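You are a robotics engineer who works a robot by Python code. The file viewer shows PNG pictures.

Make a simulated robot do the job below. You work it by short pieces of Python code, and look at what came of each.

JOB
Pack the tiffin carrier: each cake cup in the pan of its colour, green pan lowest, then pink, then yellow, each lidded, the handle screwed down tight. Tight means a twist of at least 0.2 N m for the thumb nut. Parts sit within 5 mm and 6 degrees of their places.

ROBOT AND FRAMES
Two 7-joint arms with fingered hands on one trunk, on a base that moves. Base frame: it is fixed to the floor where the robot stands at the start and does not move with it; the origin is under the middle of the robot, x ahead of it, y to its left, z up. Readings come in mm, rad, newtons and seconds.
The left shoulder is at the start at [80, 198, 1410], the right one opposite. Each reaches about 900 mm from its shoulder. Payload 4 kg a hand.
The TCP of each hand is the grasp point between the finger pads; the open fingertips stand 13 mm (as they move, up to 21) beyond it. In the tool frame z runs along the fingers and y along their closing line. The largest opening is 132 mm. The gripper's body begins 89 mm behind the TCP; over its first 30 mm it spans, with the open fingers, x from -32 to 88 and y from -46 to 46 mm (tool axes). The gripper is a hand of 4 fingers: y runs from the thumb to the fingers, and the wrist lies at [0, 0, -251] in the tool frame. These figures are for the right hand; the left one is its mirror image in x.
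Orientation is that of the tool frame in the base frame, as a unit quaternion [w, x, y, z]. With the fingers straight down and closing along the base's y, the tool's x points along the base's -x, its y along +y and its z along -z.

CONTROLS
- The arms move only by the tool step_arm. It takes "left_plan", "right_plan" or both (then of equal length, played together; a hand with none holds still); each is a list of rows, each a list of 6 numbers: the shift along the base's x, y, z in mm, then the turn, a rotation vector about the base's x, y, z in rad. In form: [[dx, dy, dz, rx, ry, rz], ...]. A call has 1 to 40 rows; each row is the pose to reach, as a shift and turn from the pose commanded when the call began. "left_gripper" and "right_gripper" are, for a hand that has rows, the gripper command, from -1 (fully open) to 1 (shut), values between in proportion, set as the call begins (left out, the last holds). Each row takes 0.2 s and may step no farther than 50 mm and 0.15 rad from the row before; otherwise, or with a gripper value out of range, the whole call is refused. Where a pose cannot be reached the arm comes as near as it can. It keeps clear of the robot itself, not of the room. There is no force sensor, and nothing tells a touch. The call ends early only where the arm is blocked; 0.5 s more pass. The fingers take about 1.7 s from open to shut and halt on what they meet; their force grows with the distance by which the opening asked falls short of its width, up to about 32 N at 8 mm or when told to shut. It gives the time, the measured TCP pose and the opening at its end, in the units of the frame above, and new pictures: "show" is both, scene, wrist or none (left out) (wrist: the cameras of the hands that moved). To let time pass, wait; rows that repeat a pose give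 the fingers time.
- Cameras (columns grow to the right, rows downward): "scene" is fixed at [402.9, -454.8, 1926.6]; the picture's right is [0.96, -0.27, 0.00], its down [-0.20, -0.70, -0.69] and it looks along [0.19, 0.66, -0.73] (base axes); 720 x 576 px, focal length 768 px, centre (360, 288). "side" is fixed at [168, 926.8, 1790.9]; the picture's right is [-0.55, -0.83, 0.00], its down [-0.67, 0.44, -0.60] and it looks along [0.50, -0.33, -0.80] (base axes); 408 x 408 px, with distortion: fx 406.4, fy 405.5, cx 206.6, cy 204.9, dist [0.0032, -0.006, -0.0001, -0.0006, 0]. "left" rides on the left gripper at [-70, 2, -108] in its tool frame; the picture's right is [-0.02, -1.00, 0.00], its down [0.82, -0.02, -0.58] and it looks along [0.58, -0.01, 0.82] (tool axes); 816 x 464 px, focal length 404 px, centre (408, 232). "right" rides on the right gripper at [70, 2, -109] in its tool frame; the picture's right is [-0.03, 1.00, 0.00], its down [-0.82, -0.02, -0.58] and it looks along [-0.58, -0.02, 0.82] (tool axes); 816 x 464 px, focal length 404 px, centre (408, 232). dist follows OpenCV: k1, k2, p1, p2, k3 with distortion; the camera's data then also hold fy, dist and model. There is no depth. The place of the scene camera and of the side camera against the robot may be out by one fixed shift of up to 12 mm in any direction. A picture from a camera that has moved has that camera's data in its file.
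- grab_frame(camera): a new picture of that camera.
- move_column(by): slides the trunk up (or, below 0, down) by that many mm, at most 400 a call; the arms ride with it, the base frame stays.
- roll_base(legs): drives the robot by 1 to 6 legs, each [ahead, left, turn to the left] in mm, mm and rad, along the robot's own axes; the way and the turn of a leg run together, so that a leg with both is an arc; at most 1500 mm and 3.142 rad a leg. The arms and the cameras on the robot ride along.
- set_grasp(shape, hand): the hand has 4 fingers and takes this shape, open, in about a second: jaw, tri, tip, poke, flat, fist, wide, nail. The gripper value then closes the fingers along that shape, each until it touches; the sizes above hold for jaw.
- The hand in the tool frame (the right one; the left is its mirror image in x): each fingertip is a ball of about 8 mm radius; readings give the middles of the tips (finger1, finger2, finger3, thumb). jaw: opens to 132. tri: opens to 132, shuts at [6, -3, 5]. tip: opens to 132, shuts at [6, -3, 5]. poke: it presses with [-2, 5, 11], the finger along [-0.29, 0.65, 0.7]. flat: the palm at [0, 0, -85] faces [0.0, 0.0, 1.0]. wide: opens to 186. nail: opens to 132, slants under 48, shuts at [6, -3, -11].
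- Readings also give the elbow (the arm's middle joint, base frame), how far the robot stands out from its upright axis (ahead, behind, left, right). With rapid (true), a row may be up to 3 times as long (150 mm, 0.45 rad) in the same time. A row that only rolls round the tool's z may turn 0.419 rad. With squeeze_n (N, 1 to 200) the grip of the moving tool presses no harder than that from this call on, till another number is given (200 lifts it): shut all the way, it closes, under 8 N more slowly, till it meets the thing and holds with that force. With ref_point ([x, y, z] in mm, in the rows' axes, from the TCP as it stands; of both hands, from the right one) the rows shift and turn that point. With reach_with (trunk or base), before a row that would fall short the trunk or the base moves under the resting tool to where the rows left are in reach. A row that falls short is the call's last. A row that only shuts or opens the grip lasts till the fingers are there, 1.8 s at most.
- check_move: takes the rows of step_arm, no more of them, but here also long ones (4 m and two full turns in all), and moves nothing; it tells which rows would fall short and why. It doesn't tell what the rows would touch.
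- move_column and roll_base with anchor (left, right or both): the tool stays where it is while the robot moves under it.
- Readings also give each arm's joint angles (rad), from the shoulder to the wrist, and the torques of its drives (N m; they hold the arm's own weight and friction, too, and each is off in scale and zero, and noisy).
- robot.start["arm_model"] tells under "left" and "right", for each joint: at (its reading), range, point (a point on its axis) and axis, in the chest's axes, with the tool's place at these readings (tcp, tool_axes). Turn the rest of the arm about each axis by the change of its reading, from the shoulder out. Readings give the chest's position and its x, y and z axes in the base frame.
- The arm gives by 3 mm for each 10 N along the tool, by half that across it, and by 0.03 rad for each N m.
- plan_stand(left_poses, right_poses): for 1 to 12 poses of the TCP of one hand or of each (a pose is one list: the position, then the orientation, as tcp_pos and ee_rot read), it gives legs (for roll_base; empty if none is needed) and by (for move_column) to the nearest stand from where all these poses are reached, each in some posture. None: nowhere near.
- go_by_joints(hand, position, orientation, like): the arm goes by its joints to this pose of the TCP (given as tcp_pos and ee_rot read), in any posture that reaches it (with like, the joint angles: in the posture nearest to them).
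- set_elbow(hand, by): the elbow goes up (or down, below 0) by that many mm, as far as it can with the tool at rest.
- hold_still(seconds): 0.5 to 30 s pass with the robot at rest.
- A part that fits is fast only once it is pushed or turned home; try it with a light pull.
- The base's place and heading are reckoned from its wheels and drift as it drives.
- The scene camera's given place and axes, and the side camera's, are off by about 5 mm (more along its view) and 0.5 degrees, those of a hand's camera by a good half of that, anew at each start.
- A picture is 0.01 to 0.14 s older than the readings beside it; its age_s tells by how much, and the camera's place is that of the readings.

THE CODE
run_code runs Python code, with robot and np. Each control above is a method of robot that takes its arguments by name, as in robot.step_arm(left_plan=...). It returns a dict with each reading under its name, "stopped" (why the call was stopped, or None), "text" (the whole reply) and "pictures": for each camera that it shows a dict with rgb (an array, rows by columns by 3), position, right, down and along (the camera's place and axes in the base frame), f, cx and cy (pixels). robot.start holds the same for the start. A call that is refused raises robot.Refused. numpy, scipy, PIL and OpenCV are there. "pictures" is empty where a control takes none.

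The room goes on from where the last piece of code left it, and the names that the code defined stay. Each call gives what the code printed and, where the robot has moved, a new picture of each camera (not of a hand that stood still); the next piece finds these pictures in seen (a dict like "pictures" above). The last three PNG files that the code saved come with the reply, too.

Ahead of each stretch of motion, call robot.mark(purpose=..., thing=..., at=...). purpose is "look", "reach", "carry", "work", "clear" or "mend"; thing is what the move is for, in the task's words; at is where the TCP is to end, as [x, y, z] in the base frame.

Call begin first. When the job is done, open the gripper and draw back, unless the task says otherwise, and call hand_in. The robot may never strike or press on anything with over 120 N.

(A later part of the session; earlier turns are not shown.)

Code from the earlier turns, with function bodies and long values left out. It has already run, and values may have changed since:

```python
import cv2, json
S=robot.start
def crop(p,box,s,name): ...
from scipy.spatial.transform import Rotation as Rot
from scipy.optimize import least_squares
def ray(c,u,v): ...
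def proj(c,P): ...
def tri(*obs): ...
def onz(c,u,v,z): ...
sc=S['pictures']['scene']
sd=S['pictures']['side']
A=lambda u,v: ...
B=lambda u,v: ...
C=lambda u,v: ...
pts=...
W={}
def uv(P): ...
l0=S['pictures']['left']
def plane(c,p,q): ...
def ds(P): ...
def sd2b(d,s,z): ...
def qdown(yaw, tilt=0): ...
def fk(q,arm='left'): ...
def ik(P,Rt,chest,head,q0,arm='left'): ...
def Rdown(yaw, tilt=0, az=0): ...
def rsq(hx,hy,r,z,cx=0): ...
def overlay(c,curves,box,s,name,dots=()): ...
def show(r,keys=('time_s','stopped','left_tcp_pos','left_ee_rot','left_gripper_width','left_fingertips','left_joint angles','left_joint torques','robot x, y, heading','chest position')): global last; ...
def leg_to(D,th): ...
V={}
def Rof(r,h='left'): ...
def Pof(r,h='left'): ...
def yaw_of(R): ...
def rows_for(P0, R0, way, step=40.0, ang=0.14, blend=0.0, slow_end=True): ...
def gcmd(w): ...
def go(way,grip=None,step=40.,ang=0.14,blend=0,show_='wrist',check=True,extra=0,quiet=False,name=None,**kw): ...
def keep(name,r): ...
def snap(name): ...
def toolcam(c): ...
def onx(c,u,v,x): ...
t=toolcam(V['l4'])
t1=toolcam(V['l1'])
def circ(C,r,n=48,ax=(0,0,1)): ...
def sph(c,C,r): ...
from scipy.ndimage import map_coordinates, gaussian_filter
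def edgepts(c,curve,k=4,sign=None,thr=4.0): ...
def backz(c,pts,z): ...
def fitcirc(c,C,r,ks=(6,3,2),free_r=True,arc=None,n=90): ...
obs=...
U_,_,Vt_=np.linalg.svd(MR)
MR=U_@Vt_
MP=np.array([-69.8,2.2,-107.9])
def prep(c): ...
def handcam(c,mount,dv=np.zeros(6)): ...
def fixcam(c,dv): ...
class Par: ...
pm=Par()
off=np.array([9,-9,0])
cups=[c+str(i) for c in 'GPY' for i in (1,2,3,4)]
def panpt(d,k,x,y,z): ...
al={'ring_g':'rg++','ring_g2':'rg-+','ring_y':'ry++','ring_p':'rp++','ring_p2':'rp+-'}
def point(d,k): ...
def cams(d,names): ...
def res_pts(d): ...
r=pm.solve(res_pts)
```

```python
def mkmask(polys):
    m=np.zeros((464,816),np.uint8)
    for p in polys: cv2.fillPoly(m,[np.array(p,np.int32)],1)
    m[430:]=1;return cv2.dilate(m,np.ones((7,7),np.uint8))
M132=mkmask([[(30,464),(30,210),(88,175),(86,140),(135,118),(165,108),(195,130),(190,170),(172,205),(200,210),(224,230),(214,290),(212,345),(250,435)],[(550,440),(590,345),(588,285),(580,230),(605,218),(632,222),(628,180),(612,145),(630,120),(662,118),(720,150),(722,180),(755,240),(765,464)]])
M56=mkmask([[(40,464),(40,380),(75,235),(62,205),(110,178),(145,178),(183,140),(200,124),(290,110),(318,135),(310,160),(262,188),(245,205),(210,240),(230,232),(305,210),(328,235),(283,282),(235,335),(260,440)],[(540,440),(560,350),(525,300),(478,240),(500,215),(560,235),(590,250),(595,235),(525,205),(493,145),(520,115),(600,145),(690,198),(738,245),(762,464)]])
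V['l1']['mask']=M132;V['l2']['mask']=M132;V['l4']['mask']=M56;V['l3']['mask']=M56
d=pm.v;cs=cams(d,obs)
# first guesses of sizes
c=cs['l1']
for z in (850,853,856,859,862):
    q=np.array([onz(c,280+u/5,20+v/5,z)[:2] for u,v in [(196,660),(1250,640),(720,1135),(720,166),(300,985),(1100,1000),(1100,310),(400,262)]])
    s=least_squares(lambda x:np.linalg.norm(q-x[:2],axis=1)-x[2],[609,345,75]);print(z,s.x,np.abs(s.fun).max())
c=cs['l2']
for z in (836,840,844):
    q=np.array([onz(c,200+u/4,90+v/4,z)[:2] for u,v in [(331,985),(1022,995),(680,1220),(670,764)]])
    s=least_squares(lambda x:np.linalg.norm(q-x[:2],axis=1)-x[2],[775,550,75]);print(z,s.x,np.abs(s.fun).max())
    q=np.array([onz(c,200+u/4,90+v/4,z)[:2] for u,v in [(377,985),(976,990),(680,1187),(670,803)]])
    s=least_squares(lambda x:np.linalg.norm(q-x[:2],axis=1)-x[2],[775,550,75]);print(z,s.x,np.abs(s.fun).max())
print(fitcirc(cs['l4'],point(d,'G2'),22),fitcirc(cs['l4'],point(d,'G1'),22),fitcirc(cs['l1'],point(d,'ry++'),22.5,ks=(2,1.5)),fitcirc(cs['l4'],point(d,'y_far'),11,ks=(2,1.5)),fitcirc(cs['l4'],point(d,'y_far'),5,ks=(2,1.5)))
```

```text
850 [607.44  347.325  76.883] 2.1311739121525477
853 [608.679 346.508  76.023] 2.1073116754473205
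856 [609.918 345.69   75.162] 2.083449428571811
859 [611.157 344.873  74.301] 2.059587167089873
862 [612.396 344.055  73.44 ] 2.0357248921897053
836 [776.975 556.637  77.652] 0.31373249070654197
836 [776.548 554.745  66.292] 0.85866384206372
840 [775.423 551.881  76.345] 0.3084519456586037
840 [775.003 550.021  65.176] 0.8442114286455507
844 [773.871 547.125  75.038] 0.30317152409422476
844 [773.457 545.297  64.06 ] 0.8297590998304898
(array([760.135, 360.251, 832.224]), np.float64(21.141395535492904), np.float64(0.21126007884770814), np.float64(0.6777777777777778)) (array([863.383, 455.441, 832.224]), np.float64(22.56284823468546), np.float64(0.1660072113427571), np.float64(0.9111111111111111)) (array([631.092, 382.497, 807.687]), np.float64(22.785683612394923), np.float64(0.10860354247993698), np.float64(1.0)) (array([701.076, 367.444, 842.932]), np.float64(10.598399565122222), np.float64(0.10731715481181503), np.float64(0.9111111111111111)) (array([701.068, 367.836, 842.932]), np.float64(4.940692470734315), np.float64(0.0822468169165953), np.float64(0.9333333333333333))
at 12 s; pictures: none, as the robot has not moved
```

```python
pm.add('zrim',856);pm.add('rrim',75.5);pm.add('rrimi',73);pm.add('reye',10.8);pm.add('rhole',5);pm.add('rring',22.7);pm.add('rringi',20.3)
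pm.add('rcup',22);pm.add('zlid',842);pm.add('rlid',75.7);pm.add('rlidi',64.6);pm.add('lid',pm.v['knob'][:2]);pm.add('zknob',840);pm.add('rknob',8);pm.add('rnuth',3)
def circle(d,k):
    t,n=k.split(':')
    if t=='rim': return panpt(d,n,0,0,d['zrim'][0]),d['rrim'][0]
    if t=='rimi': return panpt(d,n,0,0,d['zrim'][0]),d['rrimi'][0]
    if t=='eye': return point(d,n),d['reye'][0]
    if t=='hole': return point(d,n),d['rhole'][0]
    if t=='ring': return point(d,n),d['rring'][0]
    if t=='ringi': return point(d,n),d['rringi'][0]
    if t=='cup': return point(d,n),d['rcup'][0]
    if t=='nut': return point(d,n),d['rnuth'][0]
    if t=='lid': return np.r_[d['lid'],d['zlid']],d['rlid'][0]
    if t=='lidi': return np.r_[d['lid'],d['zlid']],d['rlidi'][0]
    if t=='knob': return np.r_[d['lid'],d['zknob']],d['rknob'][0]
def both(t,*ns):
    m={'rim':['rim','rimi'],'eye':['eye','hole'],'ring':['ring','ringi'],'lid':['lid','lidi']}.get(t,[t]);return [a+':'+n for n in ns for a in m]
FE={'l1':both('rim','y','g','p')+both('eye','y_far','y_near','p_near','g_near')+both('ring','ry++','ry+-','ry--','ry-+','rg++','rg-+')+['nut:nut1','knob:'],
'l2':both('rim','y','g')+both('eye','y_far','g_far')+both('ring','ry++','ry-+')+['nut:nut1','nut:nut2','knob:']+both('lid','')+both('cup','G1','G2','G3','Y1','Y2','P1','P2'),
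'l4':both('eye','y_far','g_far','p_far')+['nut:nut1','nut:nut2']+both('lid','')+both('cup','G1','G2','G3','Y1','Y3','Y4','P1','P2','P4'),
'sc':['rim:g','rim:y','rim:p','lid:']+both('cup',*cups),'sd':['rim:g','rim:y','rim:p','lid:']}
def detect(d,FE,k):
    cs=cams(d,FE);E={}
    for n,fs in FE.items():
        c=cs[n];L=[]
        for f in fs:
            C,r=circle(d,f);N=int(np.clip(r*2,16,72));a=np.linspace(0,2*np.pi,N,endpoint=False)
            cv_=C+r*np.c_[np.cos(a),np.sin(a),0*a];kk=k if n[0]!='s' else min(k,1.5)
            if f.split(':')[0] in('rim','rimi','ring','ringi'): kk=min(kk,2)
            e,i=edgepts(c,cv_,kk)
            if not len(e): continue
            if n in V and 'mask' in V[n]:
                ok=V[n]['mask'][e[:,1].astype(int),e[:,0].astype(int)]==0;e,i=e[ok],i[ok]
            if len(e)<4: continue
            p=proj(c,cv_);tg=np.roll(p,-1,0)-np.roll(p,1,0);nr=np.c_[tg[:,1],-tg[:,0]];nr/=np.linalg.norm(nr,axis=1)[:,None]
            L.append((f,np.c_[np.cos(a),np.sin(a),0*a][i],e,nr[i]))
        E[n]=L
    return E
def res_edge(d,E):
    cs=cams(d,E);o=[]
    for n,L in E.items():
        if not L: continue
        P=[]
        for f,u,e,nr in L:
            C,r=circle(d,f);P.append(C+r*u)
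        o.append(((proj(cs[n],np.concatenate(P))-np.concatenate([l[2] for l in L]))*np.concatenate([l[3] for l in L])).sum(1)/0.8)
    return np.concatenate(o)
obs_fix={n:obs[n] for n in('sc','sd')}
def res_fix(d):
    cs=cams(d,obs_fix);return np.concatenate([((proj(cs[n],np.array([point(d,k) for k in obs[n]]))-np.array(list(obs[n].values())))/0.5).ravel() for n in obs_fix])
import time;t0=time.time()
for k in (4,3,2):
    E=detect(pm.v,FE,k);r=pm.solve(lambda d:np.r_[res_edge(d,E),res_fix(d)],loss='cauchy',fs=0.6,nfev=12);print(k,len(r),np.median(abs(r)),time.time()-t0)
for k,v in pm.v.items(): print(k,v,pm.sig[k])
def draw(n,box,s,name,fs=None):
    c=cams(pm.v,[n])[n];overlay(c,[(circ(*circle(pm.v,f)),(255,0,0)) for f in (fs or FE[n])],box,s,name)
draw('l1',(0,0,816,400),2,'a.png');draw('l2',(0,0,816,400),2,'b.png');draw('l4',(0,0,816,400),2,'c.png')
```

```text
4 3261 0.2611698272301512 9.27291989326477
3 3360 0.21351492801270933 19.176141500473022
2 3424 0.21352825656613147 29.360913038253784
mount [ 1.157 -1.117 -0.194  0.002  0.002 -0.002] [0.599 0.58  1.965 0.001 0.001 0.003]
sc [ 0.914 -3.868 -2.444  0.002 -0.008 -0.003] [3.898 5.27  5.776 0.002 0.002 0.004]
sd [ 9.856  2.29  -4.317 -0.012 -0.    -0.008] [4.83  5.08  5.516 0.003 0.003 0.004]
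l1 [-0.276 -0.026 -0.088  0.001  0.    -0.   ] [0.616 0.615 0.49  0.001 0.001 0.001]
l2 [ 0.224 -0.171  0.59  -0.     0.    -0.   ] [0.462 0.462 0.418 0.001 0.001 0.001]
l4 [ 0.017  0.203 -0.479  0.001  0.001  0.   ] [0.617 0.621 0.493 0.001 0.001 0.001]
pang [569.971 506.129   0.238] [1.226 1.395 0.004]
pany [609.12  345.458   0.239] [0.841 0.66  0.004]
panp [648.124 184.618   0.239] [0.81  1.027 0.004]
L [94.2] [0.596]
zeye [842.638] [2.636]
a [30.516] [0.195]
zring [807.707] [2.79]
zcup [830.982] [2.683]
znut [815.992] [2.809]
G1 [863.775 456.021] [1.218 1.157]
G2 [759.365 359.287] [0.635 0.617]
G3 [814.093 304.566] [0.856 0.653]
G4 [841.071 243.413] [1.125 0.976]
P1 [860.656 383.866] [1.122 0.858]
P2 [763.401 292.21 ] [0.638 0.592]
P3 [891.429 255.163] [1.334 0.996]
P4 [797.049 164.748] [0.941 1.167]
Y1 [810.019 371.503] [0.848 0.72 ]
Y2 [864.648 316.787] [1.125 0.767]
Y3 [790.559 230.722] [0.803 0.833]
Y4 [849.382 172.652] [1.156 1.195]
nut1 [752.552 421.545] [0.715 0.894]
nut2 [820.725 438.167] [1.047 1.053]
knob [774.342 550.285 839.921] [1.452 1.97  3.08 ]
h1 [898.295 383.128 807.781] [1.756 1.587 3.349]
h2 [939.028 192.97  815.96 ] [1.989 1.693 3.371]
rodA_top [584.123 953.284 993.59 ] [2.631 4.216 2.674]
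rodB_top [649.219 777.681 993.511] [2.078 3.27  2.711]
rodA_bot [586.602 954.028 807.93 ] [3.019 4.281 3.575]
rodB_bot [649.403 777.377 808.001] [2.01  3.194 3.277]
zrim [851.956] [2.601]
rrim [75.27] [0.477]
rrimi [72.592] [0.461]
reye [10.702] [0.086]
rhole [4.906] [0.057]
rring [22.699] [0.148]
rringi [20.166] [0.134]
rcup [22.525] [0.146]
zlid [840.691] [2.668]
rlid [76.139] [0.496]
rlidi [66.008] [0.433]
lid [774.765 550.579] [1.049 1.615]
zknob [839.551] [2.687]
rknob [8.847] [0.154]
rnuth [3.406] [0.075]
at 12 s; pictures: a.png, b.png, c.png
```

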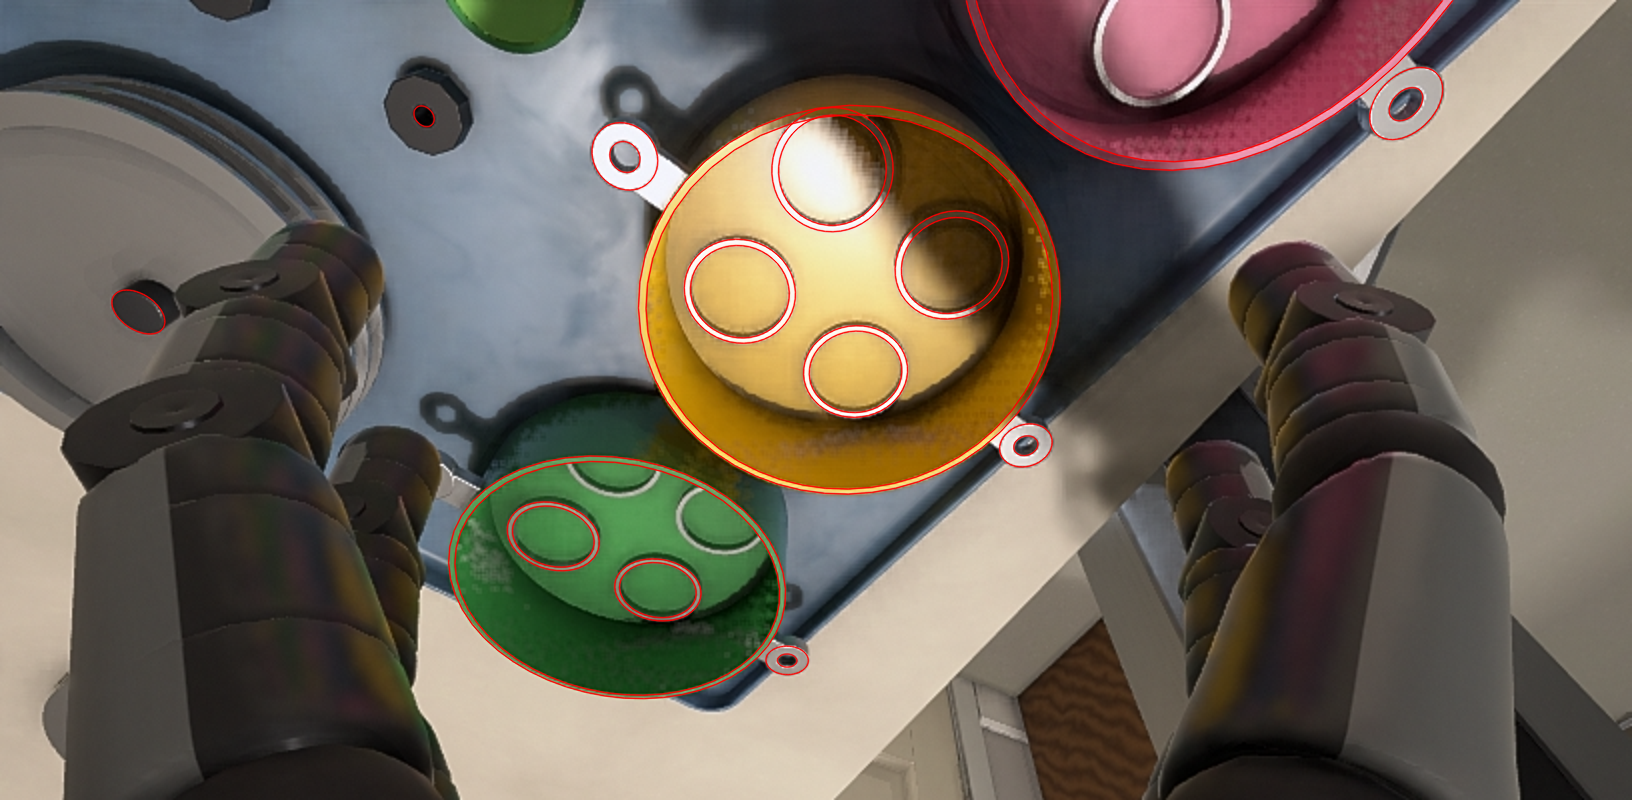

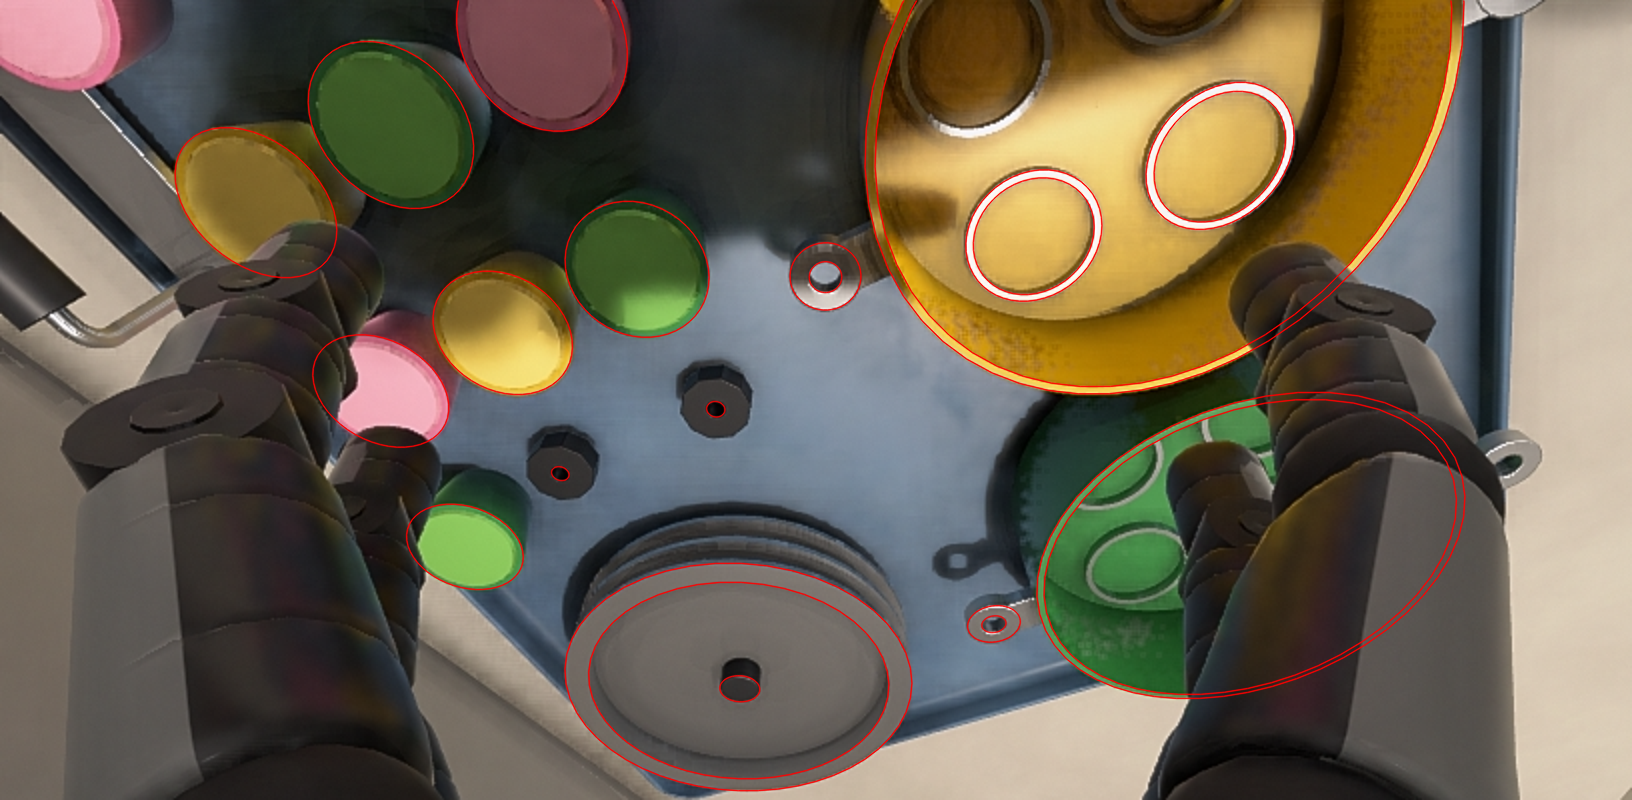

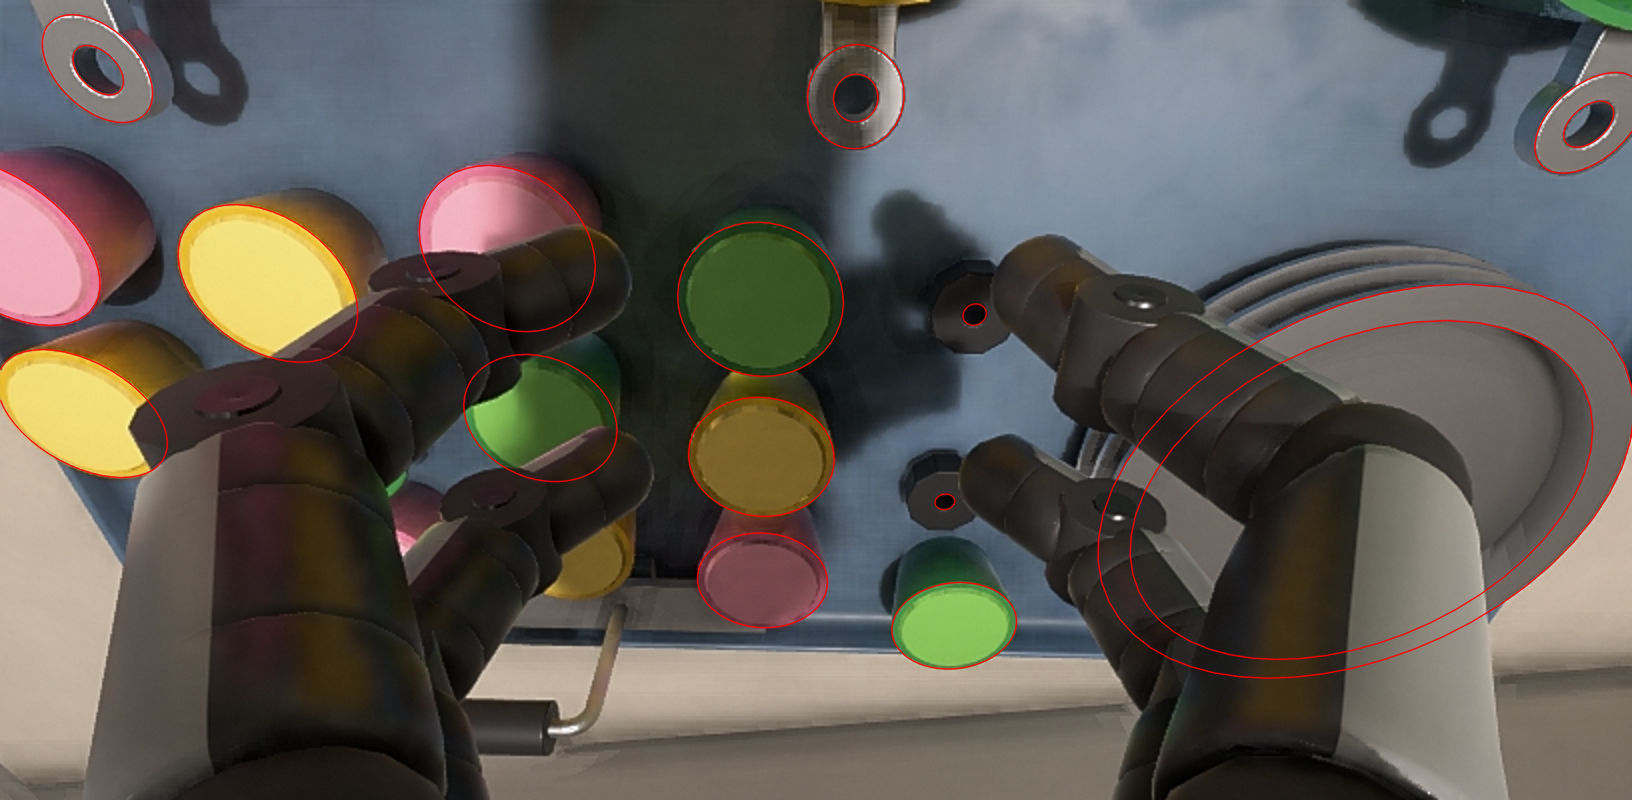

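```python
d=pm.v;cs=cams(d,['l1','l2','l4','sc','sd'])
def fit_rz(obsl,r0_,z0,fixr=False):
    def f(x):
        return np.array([np.linalg.norm(onz(c,u,v,x[1])[:2]-C[:2])-(r0_ if fixr else x[0]) for c,C,u,v in obsl])
    s=least_squares(f,[r0_,z0]);return s.x,s.fun
c4=cs['l4'];c2=cs['l2'];c1=cs['l1']
print('cup foot',fit_rz([(c4,d['Y3'],u/4,v/4) for u,v in [(620,377),(700,408),(750,465)]]+[(c4,d['P4'],u/4,v/4) for u,v in [(110,293),(220,332),(300,430),(313,480)]]+[(c4,d['P2'],u/4,v/4) for u,v in [(1070,306),(1150,338),(1197,405)]]+[(c4,d['G2'],1520/4,410/4),(c4,d['Y4'],270/4,643/4)]+[(c2,d['G1'],200+u/4,90+v/4) for u,v in [(165,577),(240,605),(262,650)]],18,800))
print('pan floor',fit_rz([(c1,d['pany'],280+u/5,20+v/5) for u,v in [(265,520),(300,720),(400,852),(560,940)]]+[(c2,d['pany'],200+u/4,90+v/4) for u,v in [(1030,130),(1150,225),(1300,278)]],72,803))
print('pan bottom',fit_rz([(c1,d['pany'],280+u/5,20+v/5) for u,v in [(720,87),(500,145),(950,140),(380,240),(1080,245)]],75,800),fit_rz([(c1,d['pany'],280+u/5,20+v/5) for u,v in [(720,87),(500,145),(950,140),(380,240),(1080,245)]],75.3,800,True))
print('lid floor',fit_rz([(c2,d['lid'],200+u/4,90+v/4) for u,v in [(680,1157),(500,1118),(860,1118),(395,1005),(970,1000)]],66,830,True))
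print('nut corners',[np.linalg.norm(onz(c1,u/5,v/5,d['znut'][0])[:2]-d['nut1']) for u,v in [(961,258),(972,322),(1020,372),(1085,390),(1137,370),(1160,318),(1143,255),(1098,208),(1035,188),(985,207)]])
print('nut bottom',fit_rz([(c2,d['nut1'],200+u/4,90+v/4) for u,v in [(605,371),(650,370),(688,392)]],14.5,803,True))
print('knob bottom',fit_rz([(c2,d['lid'],200+u/4,90+v/4) for u,v in [(683,956)]],8.8,830,True))
print('lid rims',[fit_rz([(c2,d['lid'],200+680/4,90+v/4)],76,830,True)[0] for v in (757,722,712,680,670)])
for n in ('l1','l4'):
    t=handcam(dict(V[n],P0=np.zeros(3),R0=np.eye(3)),d['mount']);V['t'+n]=t
    L=[('dist',(215,135),-26.5),('dist',(570,148),-26.5),('mid',(122,197),-27.5),('dist far',(247,246),9.5),('dist far',(557,250),9.5)] if n=='l4' else [('dist',(124,139),-26.5),('dist',(683,151),-26.5),('mid',(88,205),-27.5)]
    for k,p,x in L: print(n,k,onx(t,*p,x),onx(t,*p,x-1.5))
t=V['tl4'];overlay(t,[(sph(t,p,8),(255,0,0)) for p in V['l4']['tips']],(200,90,620,300),4,'a.png')
t=V['tl1'];overlay(t,[(sph(t,p,8),(255,0,0)) for p in V['l1']['tips']],(20,90,790,330),2,'b.png')
```

```text
cup foot (array([ 17.721, 800.993]), array([-0.05 , -0.02 , -0.604, -0.058,  0.072, -0.223,  0.479,  0.164,  0.585,  0.352, -0.308, -0.589,  0.056,  0.595, -0.451]))
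pan floor (array([ 70.709, 806.803]), array([ 1.708,  1.596,  0.828, -0.35 , -1.285, -2.404, -0.093]))
pan bottom (array([ 75.878, 807.938]), array([ 0.37 , -0.235,  0.655, -1.144,  0.353])) (array([ 75.3  , 803.678]), array([ 0.215, -0.305,  0.751, -0.978,  0.825]))
lid floor (array([ 66.   , 829.897]), array([-0.731,  2.318, -1.977,  0.827, -0.312]))
nut corners [np.float64(13.272634094081436), np.float64(14.219238949155656), np.float64(14.031726254913984), np.float64(13.40882845574384), np.float64(13.311376469484461), np.float64(13.546537695501884), np.float64(13.62258991939379), np.float64(13.450489088485384), np.float64(13.19456327789085), np.float64(13.022804891913477)]
nut bottom (array([ 14.5  , 807.614]), array([ 0.248,  0.11 , -0.39 ]))
knob bottom (array([  8.8  , 829.492]), array([-0.]))
lid rims [array([ 76.   , 837.786]), array([ 76.   , 827.402]), array([ 76.   , 824.331]), array([ 76.   , 631.983]), array([ 76.   , 626.519])]
l1 dist [-26.5    71.905 -10.751] [-28.     69.384 -14.216]
l1 dist [-26.5   -72.411  -9.52 ] [-28.    -69.795 -13.029]
l1 mid [-27.5    59.526 -43.746] [-29.     57.395 -46.092]
l4 dist [-26.5    50.542  -6.698] [-28.     48.782 -10.307]
l4 dist [-26.5   -42.581  -9.403] [-28.    -41.027 -12.916]
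l4 mid [-27.5    55.041 -40.617] [-29.     53.074 -43.077]
l4 dist far [ 9.5   49.178 -7.613] [ 8.    48.255 -9.542]
l4 dist far [  9.5   -48.81   -6.386] [  8.    -47.852  -8.339]
at 12 s; pictures: a.png, b.png
```

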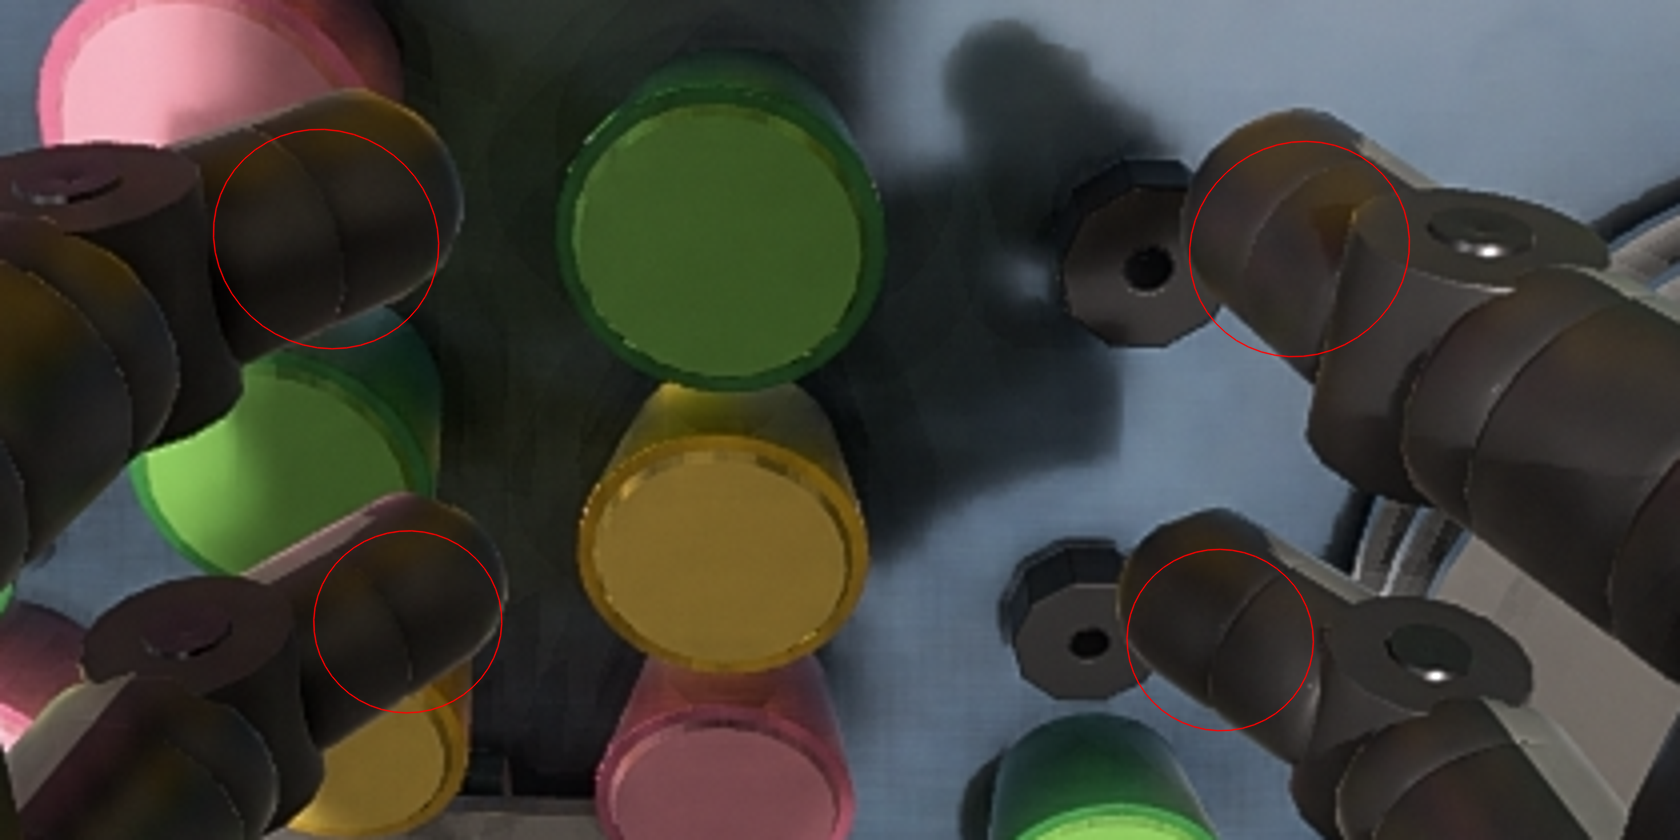

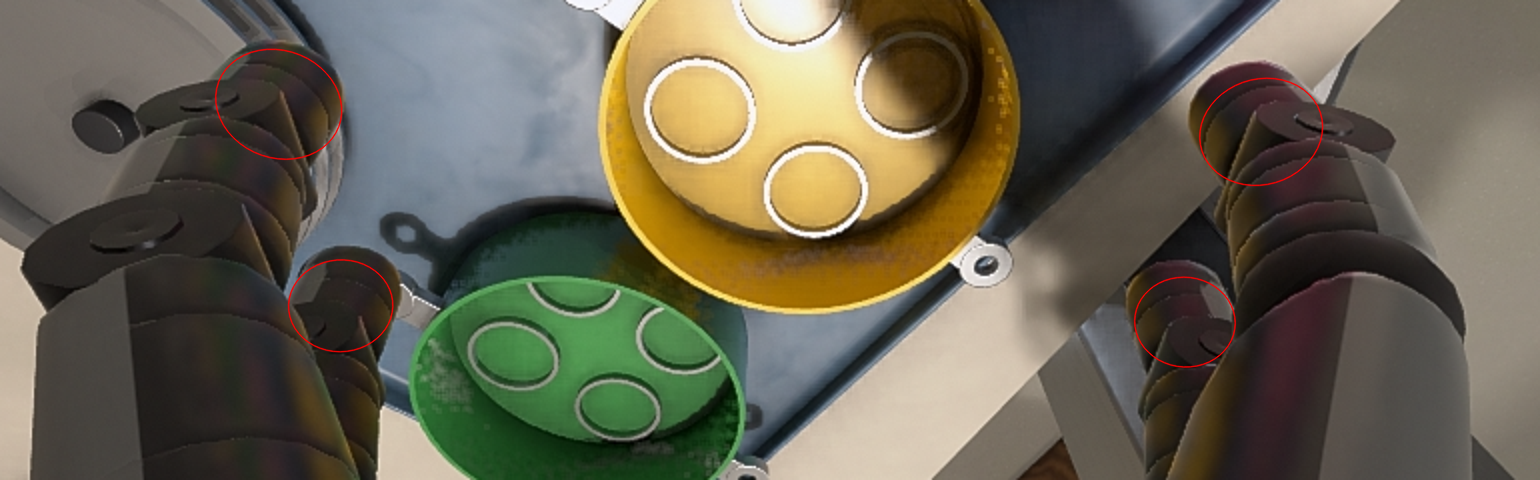

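```python
V['l0']=dict(l0,P=Pof(S),R=Rof(S),tips=np.array(S['left_fingertips']));prep(V['l0'])
def tcam(n,m): return handcam(dict(V[n],P0=np.zeros(3),R0=np.eye(3)),m)
m0=pm.v['mount'].copy()
TE=[]
for n in ('l0','l4'):
    t=tcam(n,m0+[0,0,-2.5,0,0,0])
    for p in V[n]['tips']:
        cv_=sph(t,p,8);q=proj(t,cv_);q0=proj(t,p)[0]
        dj=np.array([0,np.sign(p[1])*(12.5 if n=='l4' else -3),-14 if n=='l4' else -18]);dr=q0-proj(t,p+dj)[0];dr/=np.linalg.norm(dr)
        ok=((q-q0)@dr)/np.linalg.norm(q-q0,axis=1)>-0.05
        e,i=edgepts(t,cv_,8,thr=3);e=e[ok[i]];TE.append((n,p,e))
        # free sphere fit
        f=lambda x:np.array([np.linalg.norm(np.cross(ray(t,*a)[1],p+np.r_[x[0],x[1],0]-t['position']))-x[2] for a in e])
        s=least_squares(f,[0,0,8],loss='cauchy',f_scale=0.2);print(n,p,len(e),s.x,np.median(abs(s.fun)))
def ft(x):
    o=[]
    for n,p,e in TE:
        t=tcam(n,m0+np.r_[x[:3],0,0,0]);o+=[np.linalg.norm(np.cross(ray(t,*a)[1],p-t['position']))-x[3] for a in e]
    return np.array(o)
s=least_squares(ft,[0,0,-2,8],loss='cauchy',f_scale=0.3);print(s.x,np.median(abs(s.fun)))
for n,nm in (('l0','a.png'),('l4','b.png')):
    t=tcam(n,m0+np.r_[s.x[:3],0,0,0])
    overlay(t,[(sph(t,p,s.x[3]),(255,0,0)) for p in V[n]['tips']],(80,90,730,300) if n=='l0' else (200,90,620,300),3,nm)
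```

```text
l0 [-18.5  73.5   5.8] 26 [-0.432  0.214  7.658] 0.04959959206527342
l0 [18.2 74.3  4.7] 26 [-1.152 -0.831  8.075] 0.07053122825878866
l0 [ 18.5 -74.3   5.4] 26 [-2.044  0.905  8.134] 0.13735355834224805
l0 [-18.2 -74.    5.3] 26 [-1.407  0.961  8.103] 0.1282073821417007
l4 [-17.7  37.1   4.3] 23 [-2.036 -1.97   7.633] 0.11105867600331454
l4 [18.7 35.8  5.2] 26 [-1.887 -0.366  7.923] 0.14256312014780947
l4 [ 18.4 -35.7   4.6] 26 [-2.652  0.819  7.749] 0.16791236432056023
l4 [-18.2 -35.8   5.7] 26 [-1.349  0.169  8.085] 0.13852176952996453
[ 0.875  0.015 -4.139  8.047] 0.30118840216021603
at 12 s; pictures: a.png, b.png
```

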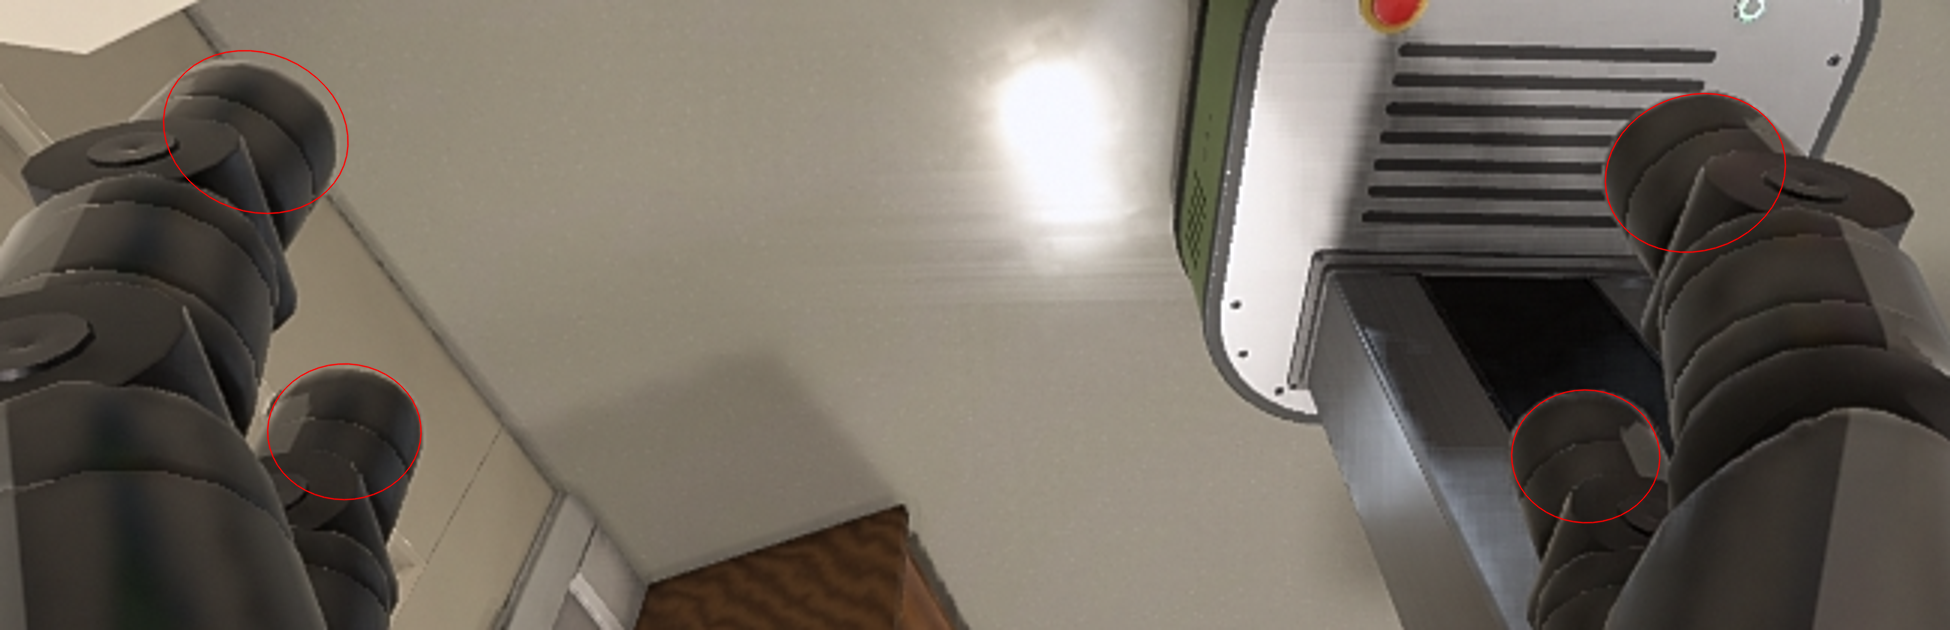

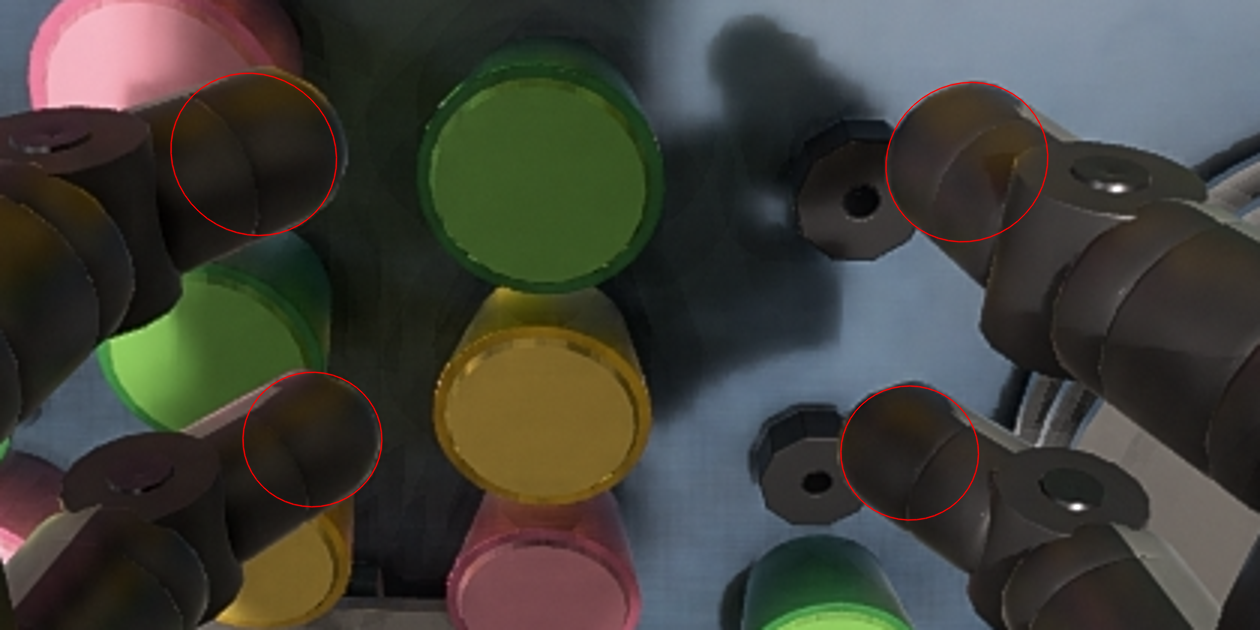

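```python
for j,(n,p,e) in enumerate(TE):
    w=131.8 if n=='l0' else 55.8;nom=np.array([np.sign(p[0])*18.2,np.sign(p[1])*(w/2+8),5.1])
    pm.add('tip%d'%j,(p+nom)/2,[0.3,0.45,0.4])
def res_tip(d):
    o=[];t=tcam('l4',d['mount'])
    for j,(n,p,e) in enumerate(TE):
        D=np.outer((e[:,0]-t['cx'])/t['f'],t['right'])+np.outer((e[:,1]-t['cy'])/t['f'],t['down'])+t['along'];D/=np.linalg.norm(D,axis=1)[:,None]
        o.append((np.linalg.norm(np.cross(D,d['tip%d'%j]-t['position']),axis=1)-8.0)/0.25)
    return np.concatenate(o)
r=pm.solve(lambda d:np.r_[res_edge(d,E),res_fix(d),res_tip(d)],loss='cauchy',fs=0.6,nfev=25);print(np.median(abs(r)))
for k in ['mount','l1','l2','l4','pang','pany','panp','L','zeye','zring','zcup','zrim','zlid','znut','rcup','rrimi','G2','tip4','tip5']: print(k,pm.v[k],pm.sig[k])
d=pm.v
for n in ('l1','l4'):
    t=tcam(n,d['mount'])
    L=[('dist',(215,135),-28.2),('dist',(570,148),-28.2),('mid',(119,197.5),-30),('dist far',(247,248),8.2),('dist far',(557.5,252.5),8.2)] if n=='l4' else [('dist',(124,139),-28.2),('dist',(683,151),-28.2),('mid',(88,205),-30)]
    for k,p,x in L: print(n,k,onx(t,*p,x))
t=tcam('l4',d['mount'])
print(onx(t,40+578/4,80+245/4,-27.5),onx(t,40+838/4,80+215/4,-27.5),onx(t,40+98/4,80+535/4,-29),onx(t,40+522/4,80+445/4,-29))
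```

```text
0.2198036953035476
mount [ 1.933 -1.554 -3.93   0.002  0.002  0.003] [0.224 0.268 0.349 0.001 0.001 0.002]
l1 [ 0.203  0.29  -0.207  0.001 -0.    -0.   ] [0.474 0.464 0.477 0.001 0.001 0.001]
l2 [ 0.218 -0.379  0.596 -0.    -0.     0.   ] [0.421 0.439 0.418 0.001 0.001 0.001]
l4 [-0.46   0.077 -0.373  0.     0.001  0.   ] [0.46  0.509 0.479 0.001 0.001 0.001]
pang [571.175 506.631   0.233] [0.831 1.269 0.003]
pany [609.419 346.262   0.234] [0.622 0.537 0.002]
panp [647.523 185.731   0.235] [0.599 0.775 0.003]
L [93.921] [0.522]
zeye [847.082] [1.375]
zring [812.275] [1.562]
zcup [835.451] [1.431]
zrim [856.389] [1.331]
zlid [845.148] [1.424]
znut [820.526] [1.61]
rcup [22.455] [0.128]
rrimi [72.37] [0.402]
G2 [759.28  359.325] [0.585 0.547]
tip4 [-18.032  36.223   4.897] [0.189 0.224 0.358]
tip5 [18.38  35.765  5.244] [0.227 0.201 0.322]
l1 dist [-28.2    68.04  -19.435]
l1 dist [-28.2   -67.751 -19.867]
l1 mid [-30.     54.99  -52.181]
l4 dist [-28.2    47.646 -15.836]
l4 dist [-28.2   -40.059 -19.431]
l4 mid [-30.     51.227 -49.506]
l4 dist far [  8.2    47.645 -14.709]
l4 dist far [  8.2   -47.181 -14.408]
[-27.5    54.232 -18.427] [-27.5    40.187 -12.865] [-29.     58.544 -53.532] [-29.     44.447 -45.26 ]
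at 12 s; pictures: none, as the robot has not moved
```

```python
def finger_pts(ys):
    # ys: |y| of tips for finger1(-x,+y), finger2(+x,+y), finger3(+x,-y), thumb(-x,-y); returns spheres (tool frame), radius, finger id
    out=[]
    for j,(sx,sy) in enumerate([(-1,1),(1,1),(1,-1),(-1,-1)]):
        y=ys[j]
        sl=np.radians(np.interp(y,[8,36,74,101],[58,35,-12,-45]) if j<3 else np.interp(y,[8,36,74,101],[34,13,-12,-45]))
        T=np.array([y,5.]);D=T+22*np.array([np.sin(sl),-np.cos(sl)])
        Pp=np.array([np.interp(y,[8,36,74],[42,51.5,56]),-48.]) if j<3 else np.array([np.interp(y,[8,36,74],[36,48,56]),-50.])
        Bs=np.array([38,-90.])
        for a,b,r in((T,D,8),(D,Pp,8.6),(Pp,Bs,10)):
            for t in np.linspace(0,1,12):
                p=a+t*(b-a);out.append([sx*18.2,sy*p[0],p[1],r,j])
    return np.array(out)
def dist_cyl(p,c,r,z0,z1):
    dr=np.linalg.norm(p[:,:2]-c,axis=1)-r;dz=np.maximum(z0-p[:,2],p[:,2]-z1)
    return np.where((dr>0)&(dz>0),np.hypot(dr,dz),np.maximum(dr,dz))
def dist_wall(p,c,ri,ro,z1):
    rr=np.linalg.norm(p[:,:2]-c,axis=1);dr=np.maximum(ri-rr,rr-ro);dz=p[:,2]-z1
    return np.where((dr>0)&(dz>0),np.hypot(dr,dz),np.maximum(dr,dz))
GP=np.array([-18.2,0,5.])
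def clear_pan(beta,tilt,h,inw,depth=2,yo=32.5,roll=0):
    F=finger_pts([yo]*4);R=Rdown(180+beta,tilt,180+beta)@Rot.from_euler('x',roll,degrees=True).as_matrix()
    p=(F[:,:3]-GP)@R.T+[43.2-inw,0,30+h-depth]
    w=dist_wall(p,np.zeros(2),72.4,75.2,48)-F[:,3]
    nb=np.min([dist_cyl(p,np.array(c),22.5,0,30) for c in [(0,43.2),(0,-43.2),(-43.2,0)]],0)-F[:,3]
    return np.array([w[F[:,4]==j].min() for j in range(4)]),np.array([nb[F[:,4]==j].min() for j in range(4)])
np.set_printoptions(precision=1)
for tilt,h,dep in [(0,0.5,3),(0,1,2),(12,4,2),(15,3,2),(15,3,1),(18,1,1),(15,2,1),(12,4,1),(10,5,1)]:
    for beta in (-10,-5,0,5,10):
        w,nb=clear_pan(beta,tilt,h,1,dep)
        if w.min()>-1.2: print(tilt,h,dep,beta,w,nb)
```

```text
0 0.5 3 0 [ 1.1 16.9 16.9  6.7] [ 12.4 -10.5 -10.5  12.8]
0 0.5 3 5 [ 3.9 20.5 13.3  4.3] [  9.3 -10.5 -10.5  15.7]
0 0.5 3 10 [ 6.8 24.2  9.7  2. ] [  6.3 -10.5 -10.5  18.6]
0 1 2 0 [ 1.2 17.1 17.1  6.9] [12.6 -9.  -9.  12.9]
0 1 2 5 [ 4.  20.7 13.5  4.5] [ 9.6 -9.  -9.  15.8]
0 1 2 10 [ 6.8 24.4  9.9  2.2] [ 6.7 -9.  -9.  18.6]
12 4 2 0 [-1.1 18.1 18.1  4.3] [13.1  1.6  1.6 13.1]
12 4 2 5 [ 1.6 21.5 14.7  2.2] [10.4  1.6  1.6 15.9]
12 4 2 10 [ 4.3 25.1 11.5  0.3] [ 7.9  1.6  1.6 18.7]
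15 3 2 5 [ 0.5 21.4 14.7  1. ] [10.4  2.4  2.4 15.8]
15 3 2 10 [ 3.1 24.9 11.6 -1. ] [ 7.8  2.4  2.4 18.7]
15 3 1 5 [ 0.9 21.7 15.1  1.4] [10.4  3.4  3.4 15.9]
15 3 1 10 [ 3.4 25.2 12.1 -0.5] [ 7.9  3.4  3.4 18.7]
18 1 1 5 [-0.6 21.2 14.6 -0.2] [10.3  3.2  3.2 15.8]
15 2 1 5 [ 0.5 21.4 14.7  1. ] [10.4  2.4  2.4 15.8]
15 2 1 10 [ 3.1 24.9 11.6 -1. ] [ 7.8  2.4  2.4 18.7]
12 4 1 0 [-0.9 18.4 18.4  4.7] [13.2  2.6  2.6 13.2]
12 4 1 5 [ 1.7 21.8 15.1  2.7] [10.6  2.6  2.6 16. ]
12 4 1 10 [ 4.5 25.3 12.   0.9] [ 8.   2.6  2.6 18.8]
10 5 1 0 [-0.1 18.5 18.5  5.7] [13.4  2.3  2.3 13.4]
10 5 1 5 [ 2.4 22.  15.2  3.7] [10.8  2.3  2.3 16.1]
10 5 1 10 [ 5.1 25.5 12.   1.8] [ 8.2  2.3  2.3 18.9]
at 12 s; pictures: none, as the robot has not moved
```

```python
d=pm.v;cs=cams(d,['l1','l2','l4','sc','sd'])
crop(sc,(465,315,565,425),12,'a.png');crop(V['l4'],(220,270,420,390),7,'b.png');crop(V['l2'],(0,20,130,190),7,'c.png')
print(d['h1'],d['h2'])
```

```text
[897.9 382.4 812.3] [937.6 192.7 820.5]
at 12 s; pictures: a.png, b.png, c.png
```

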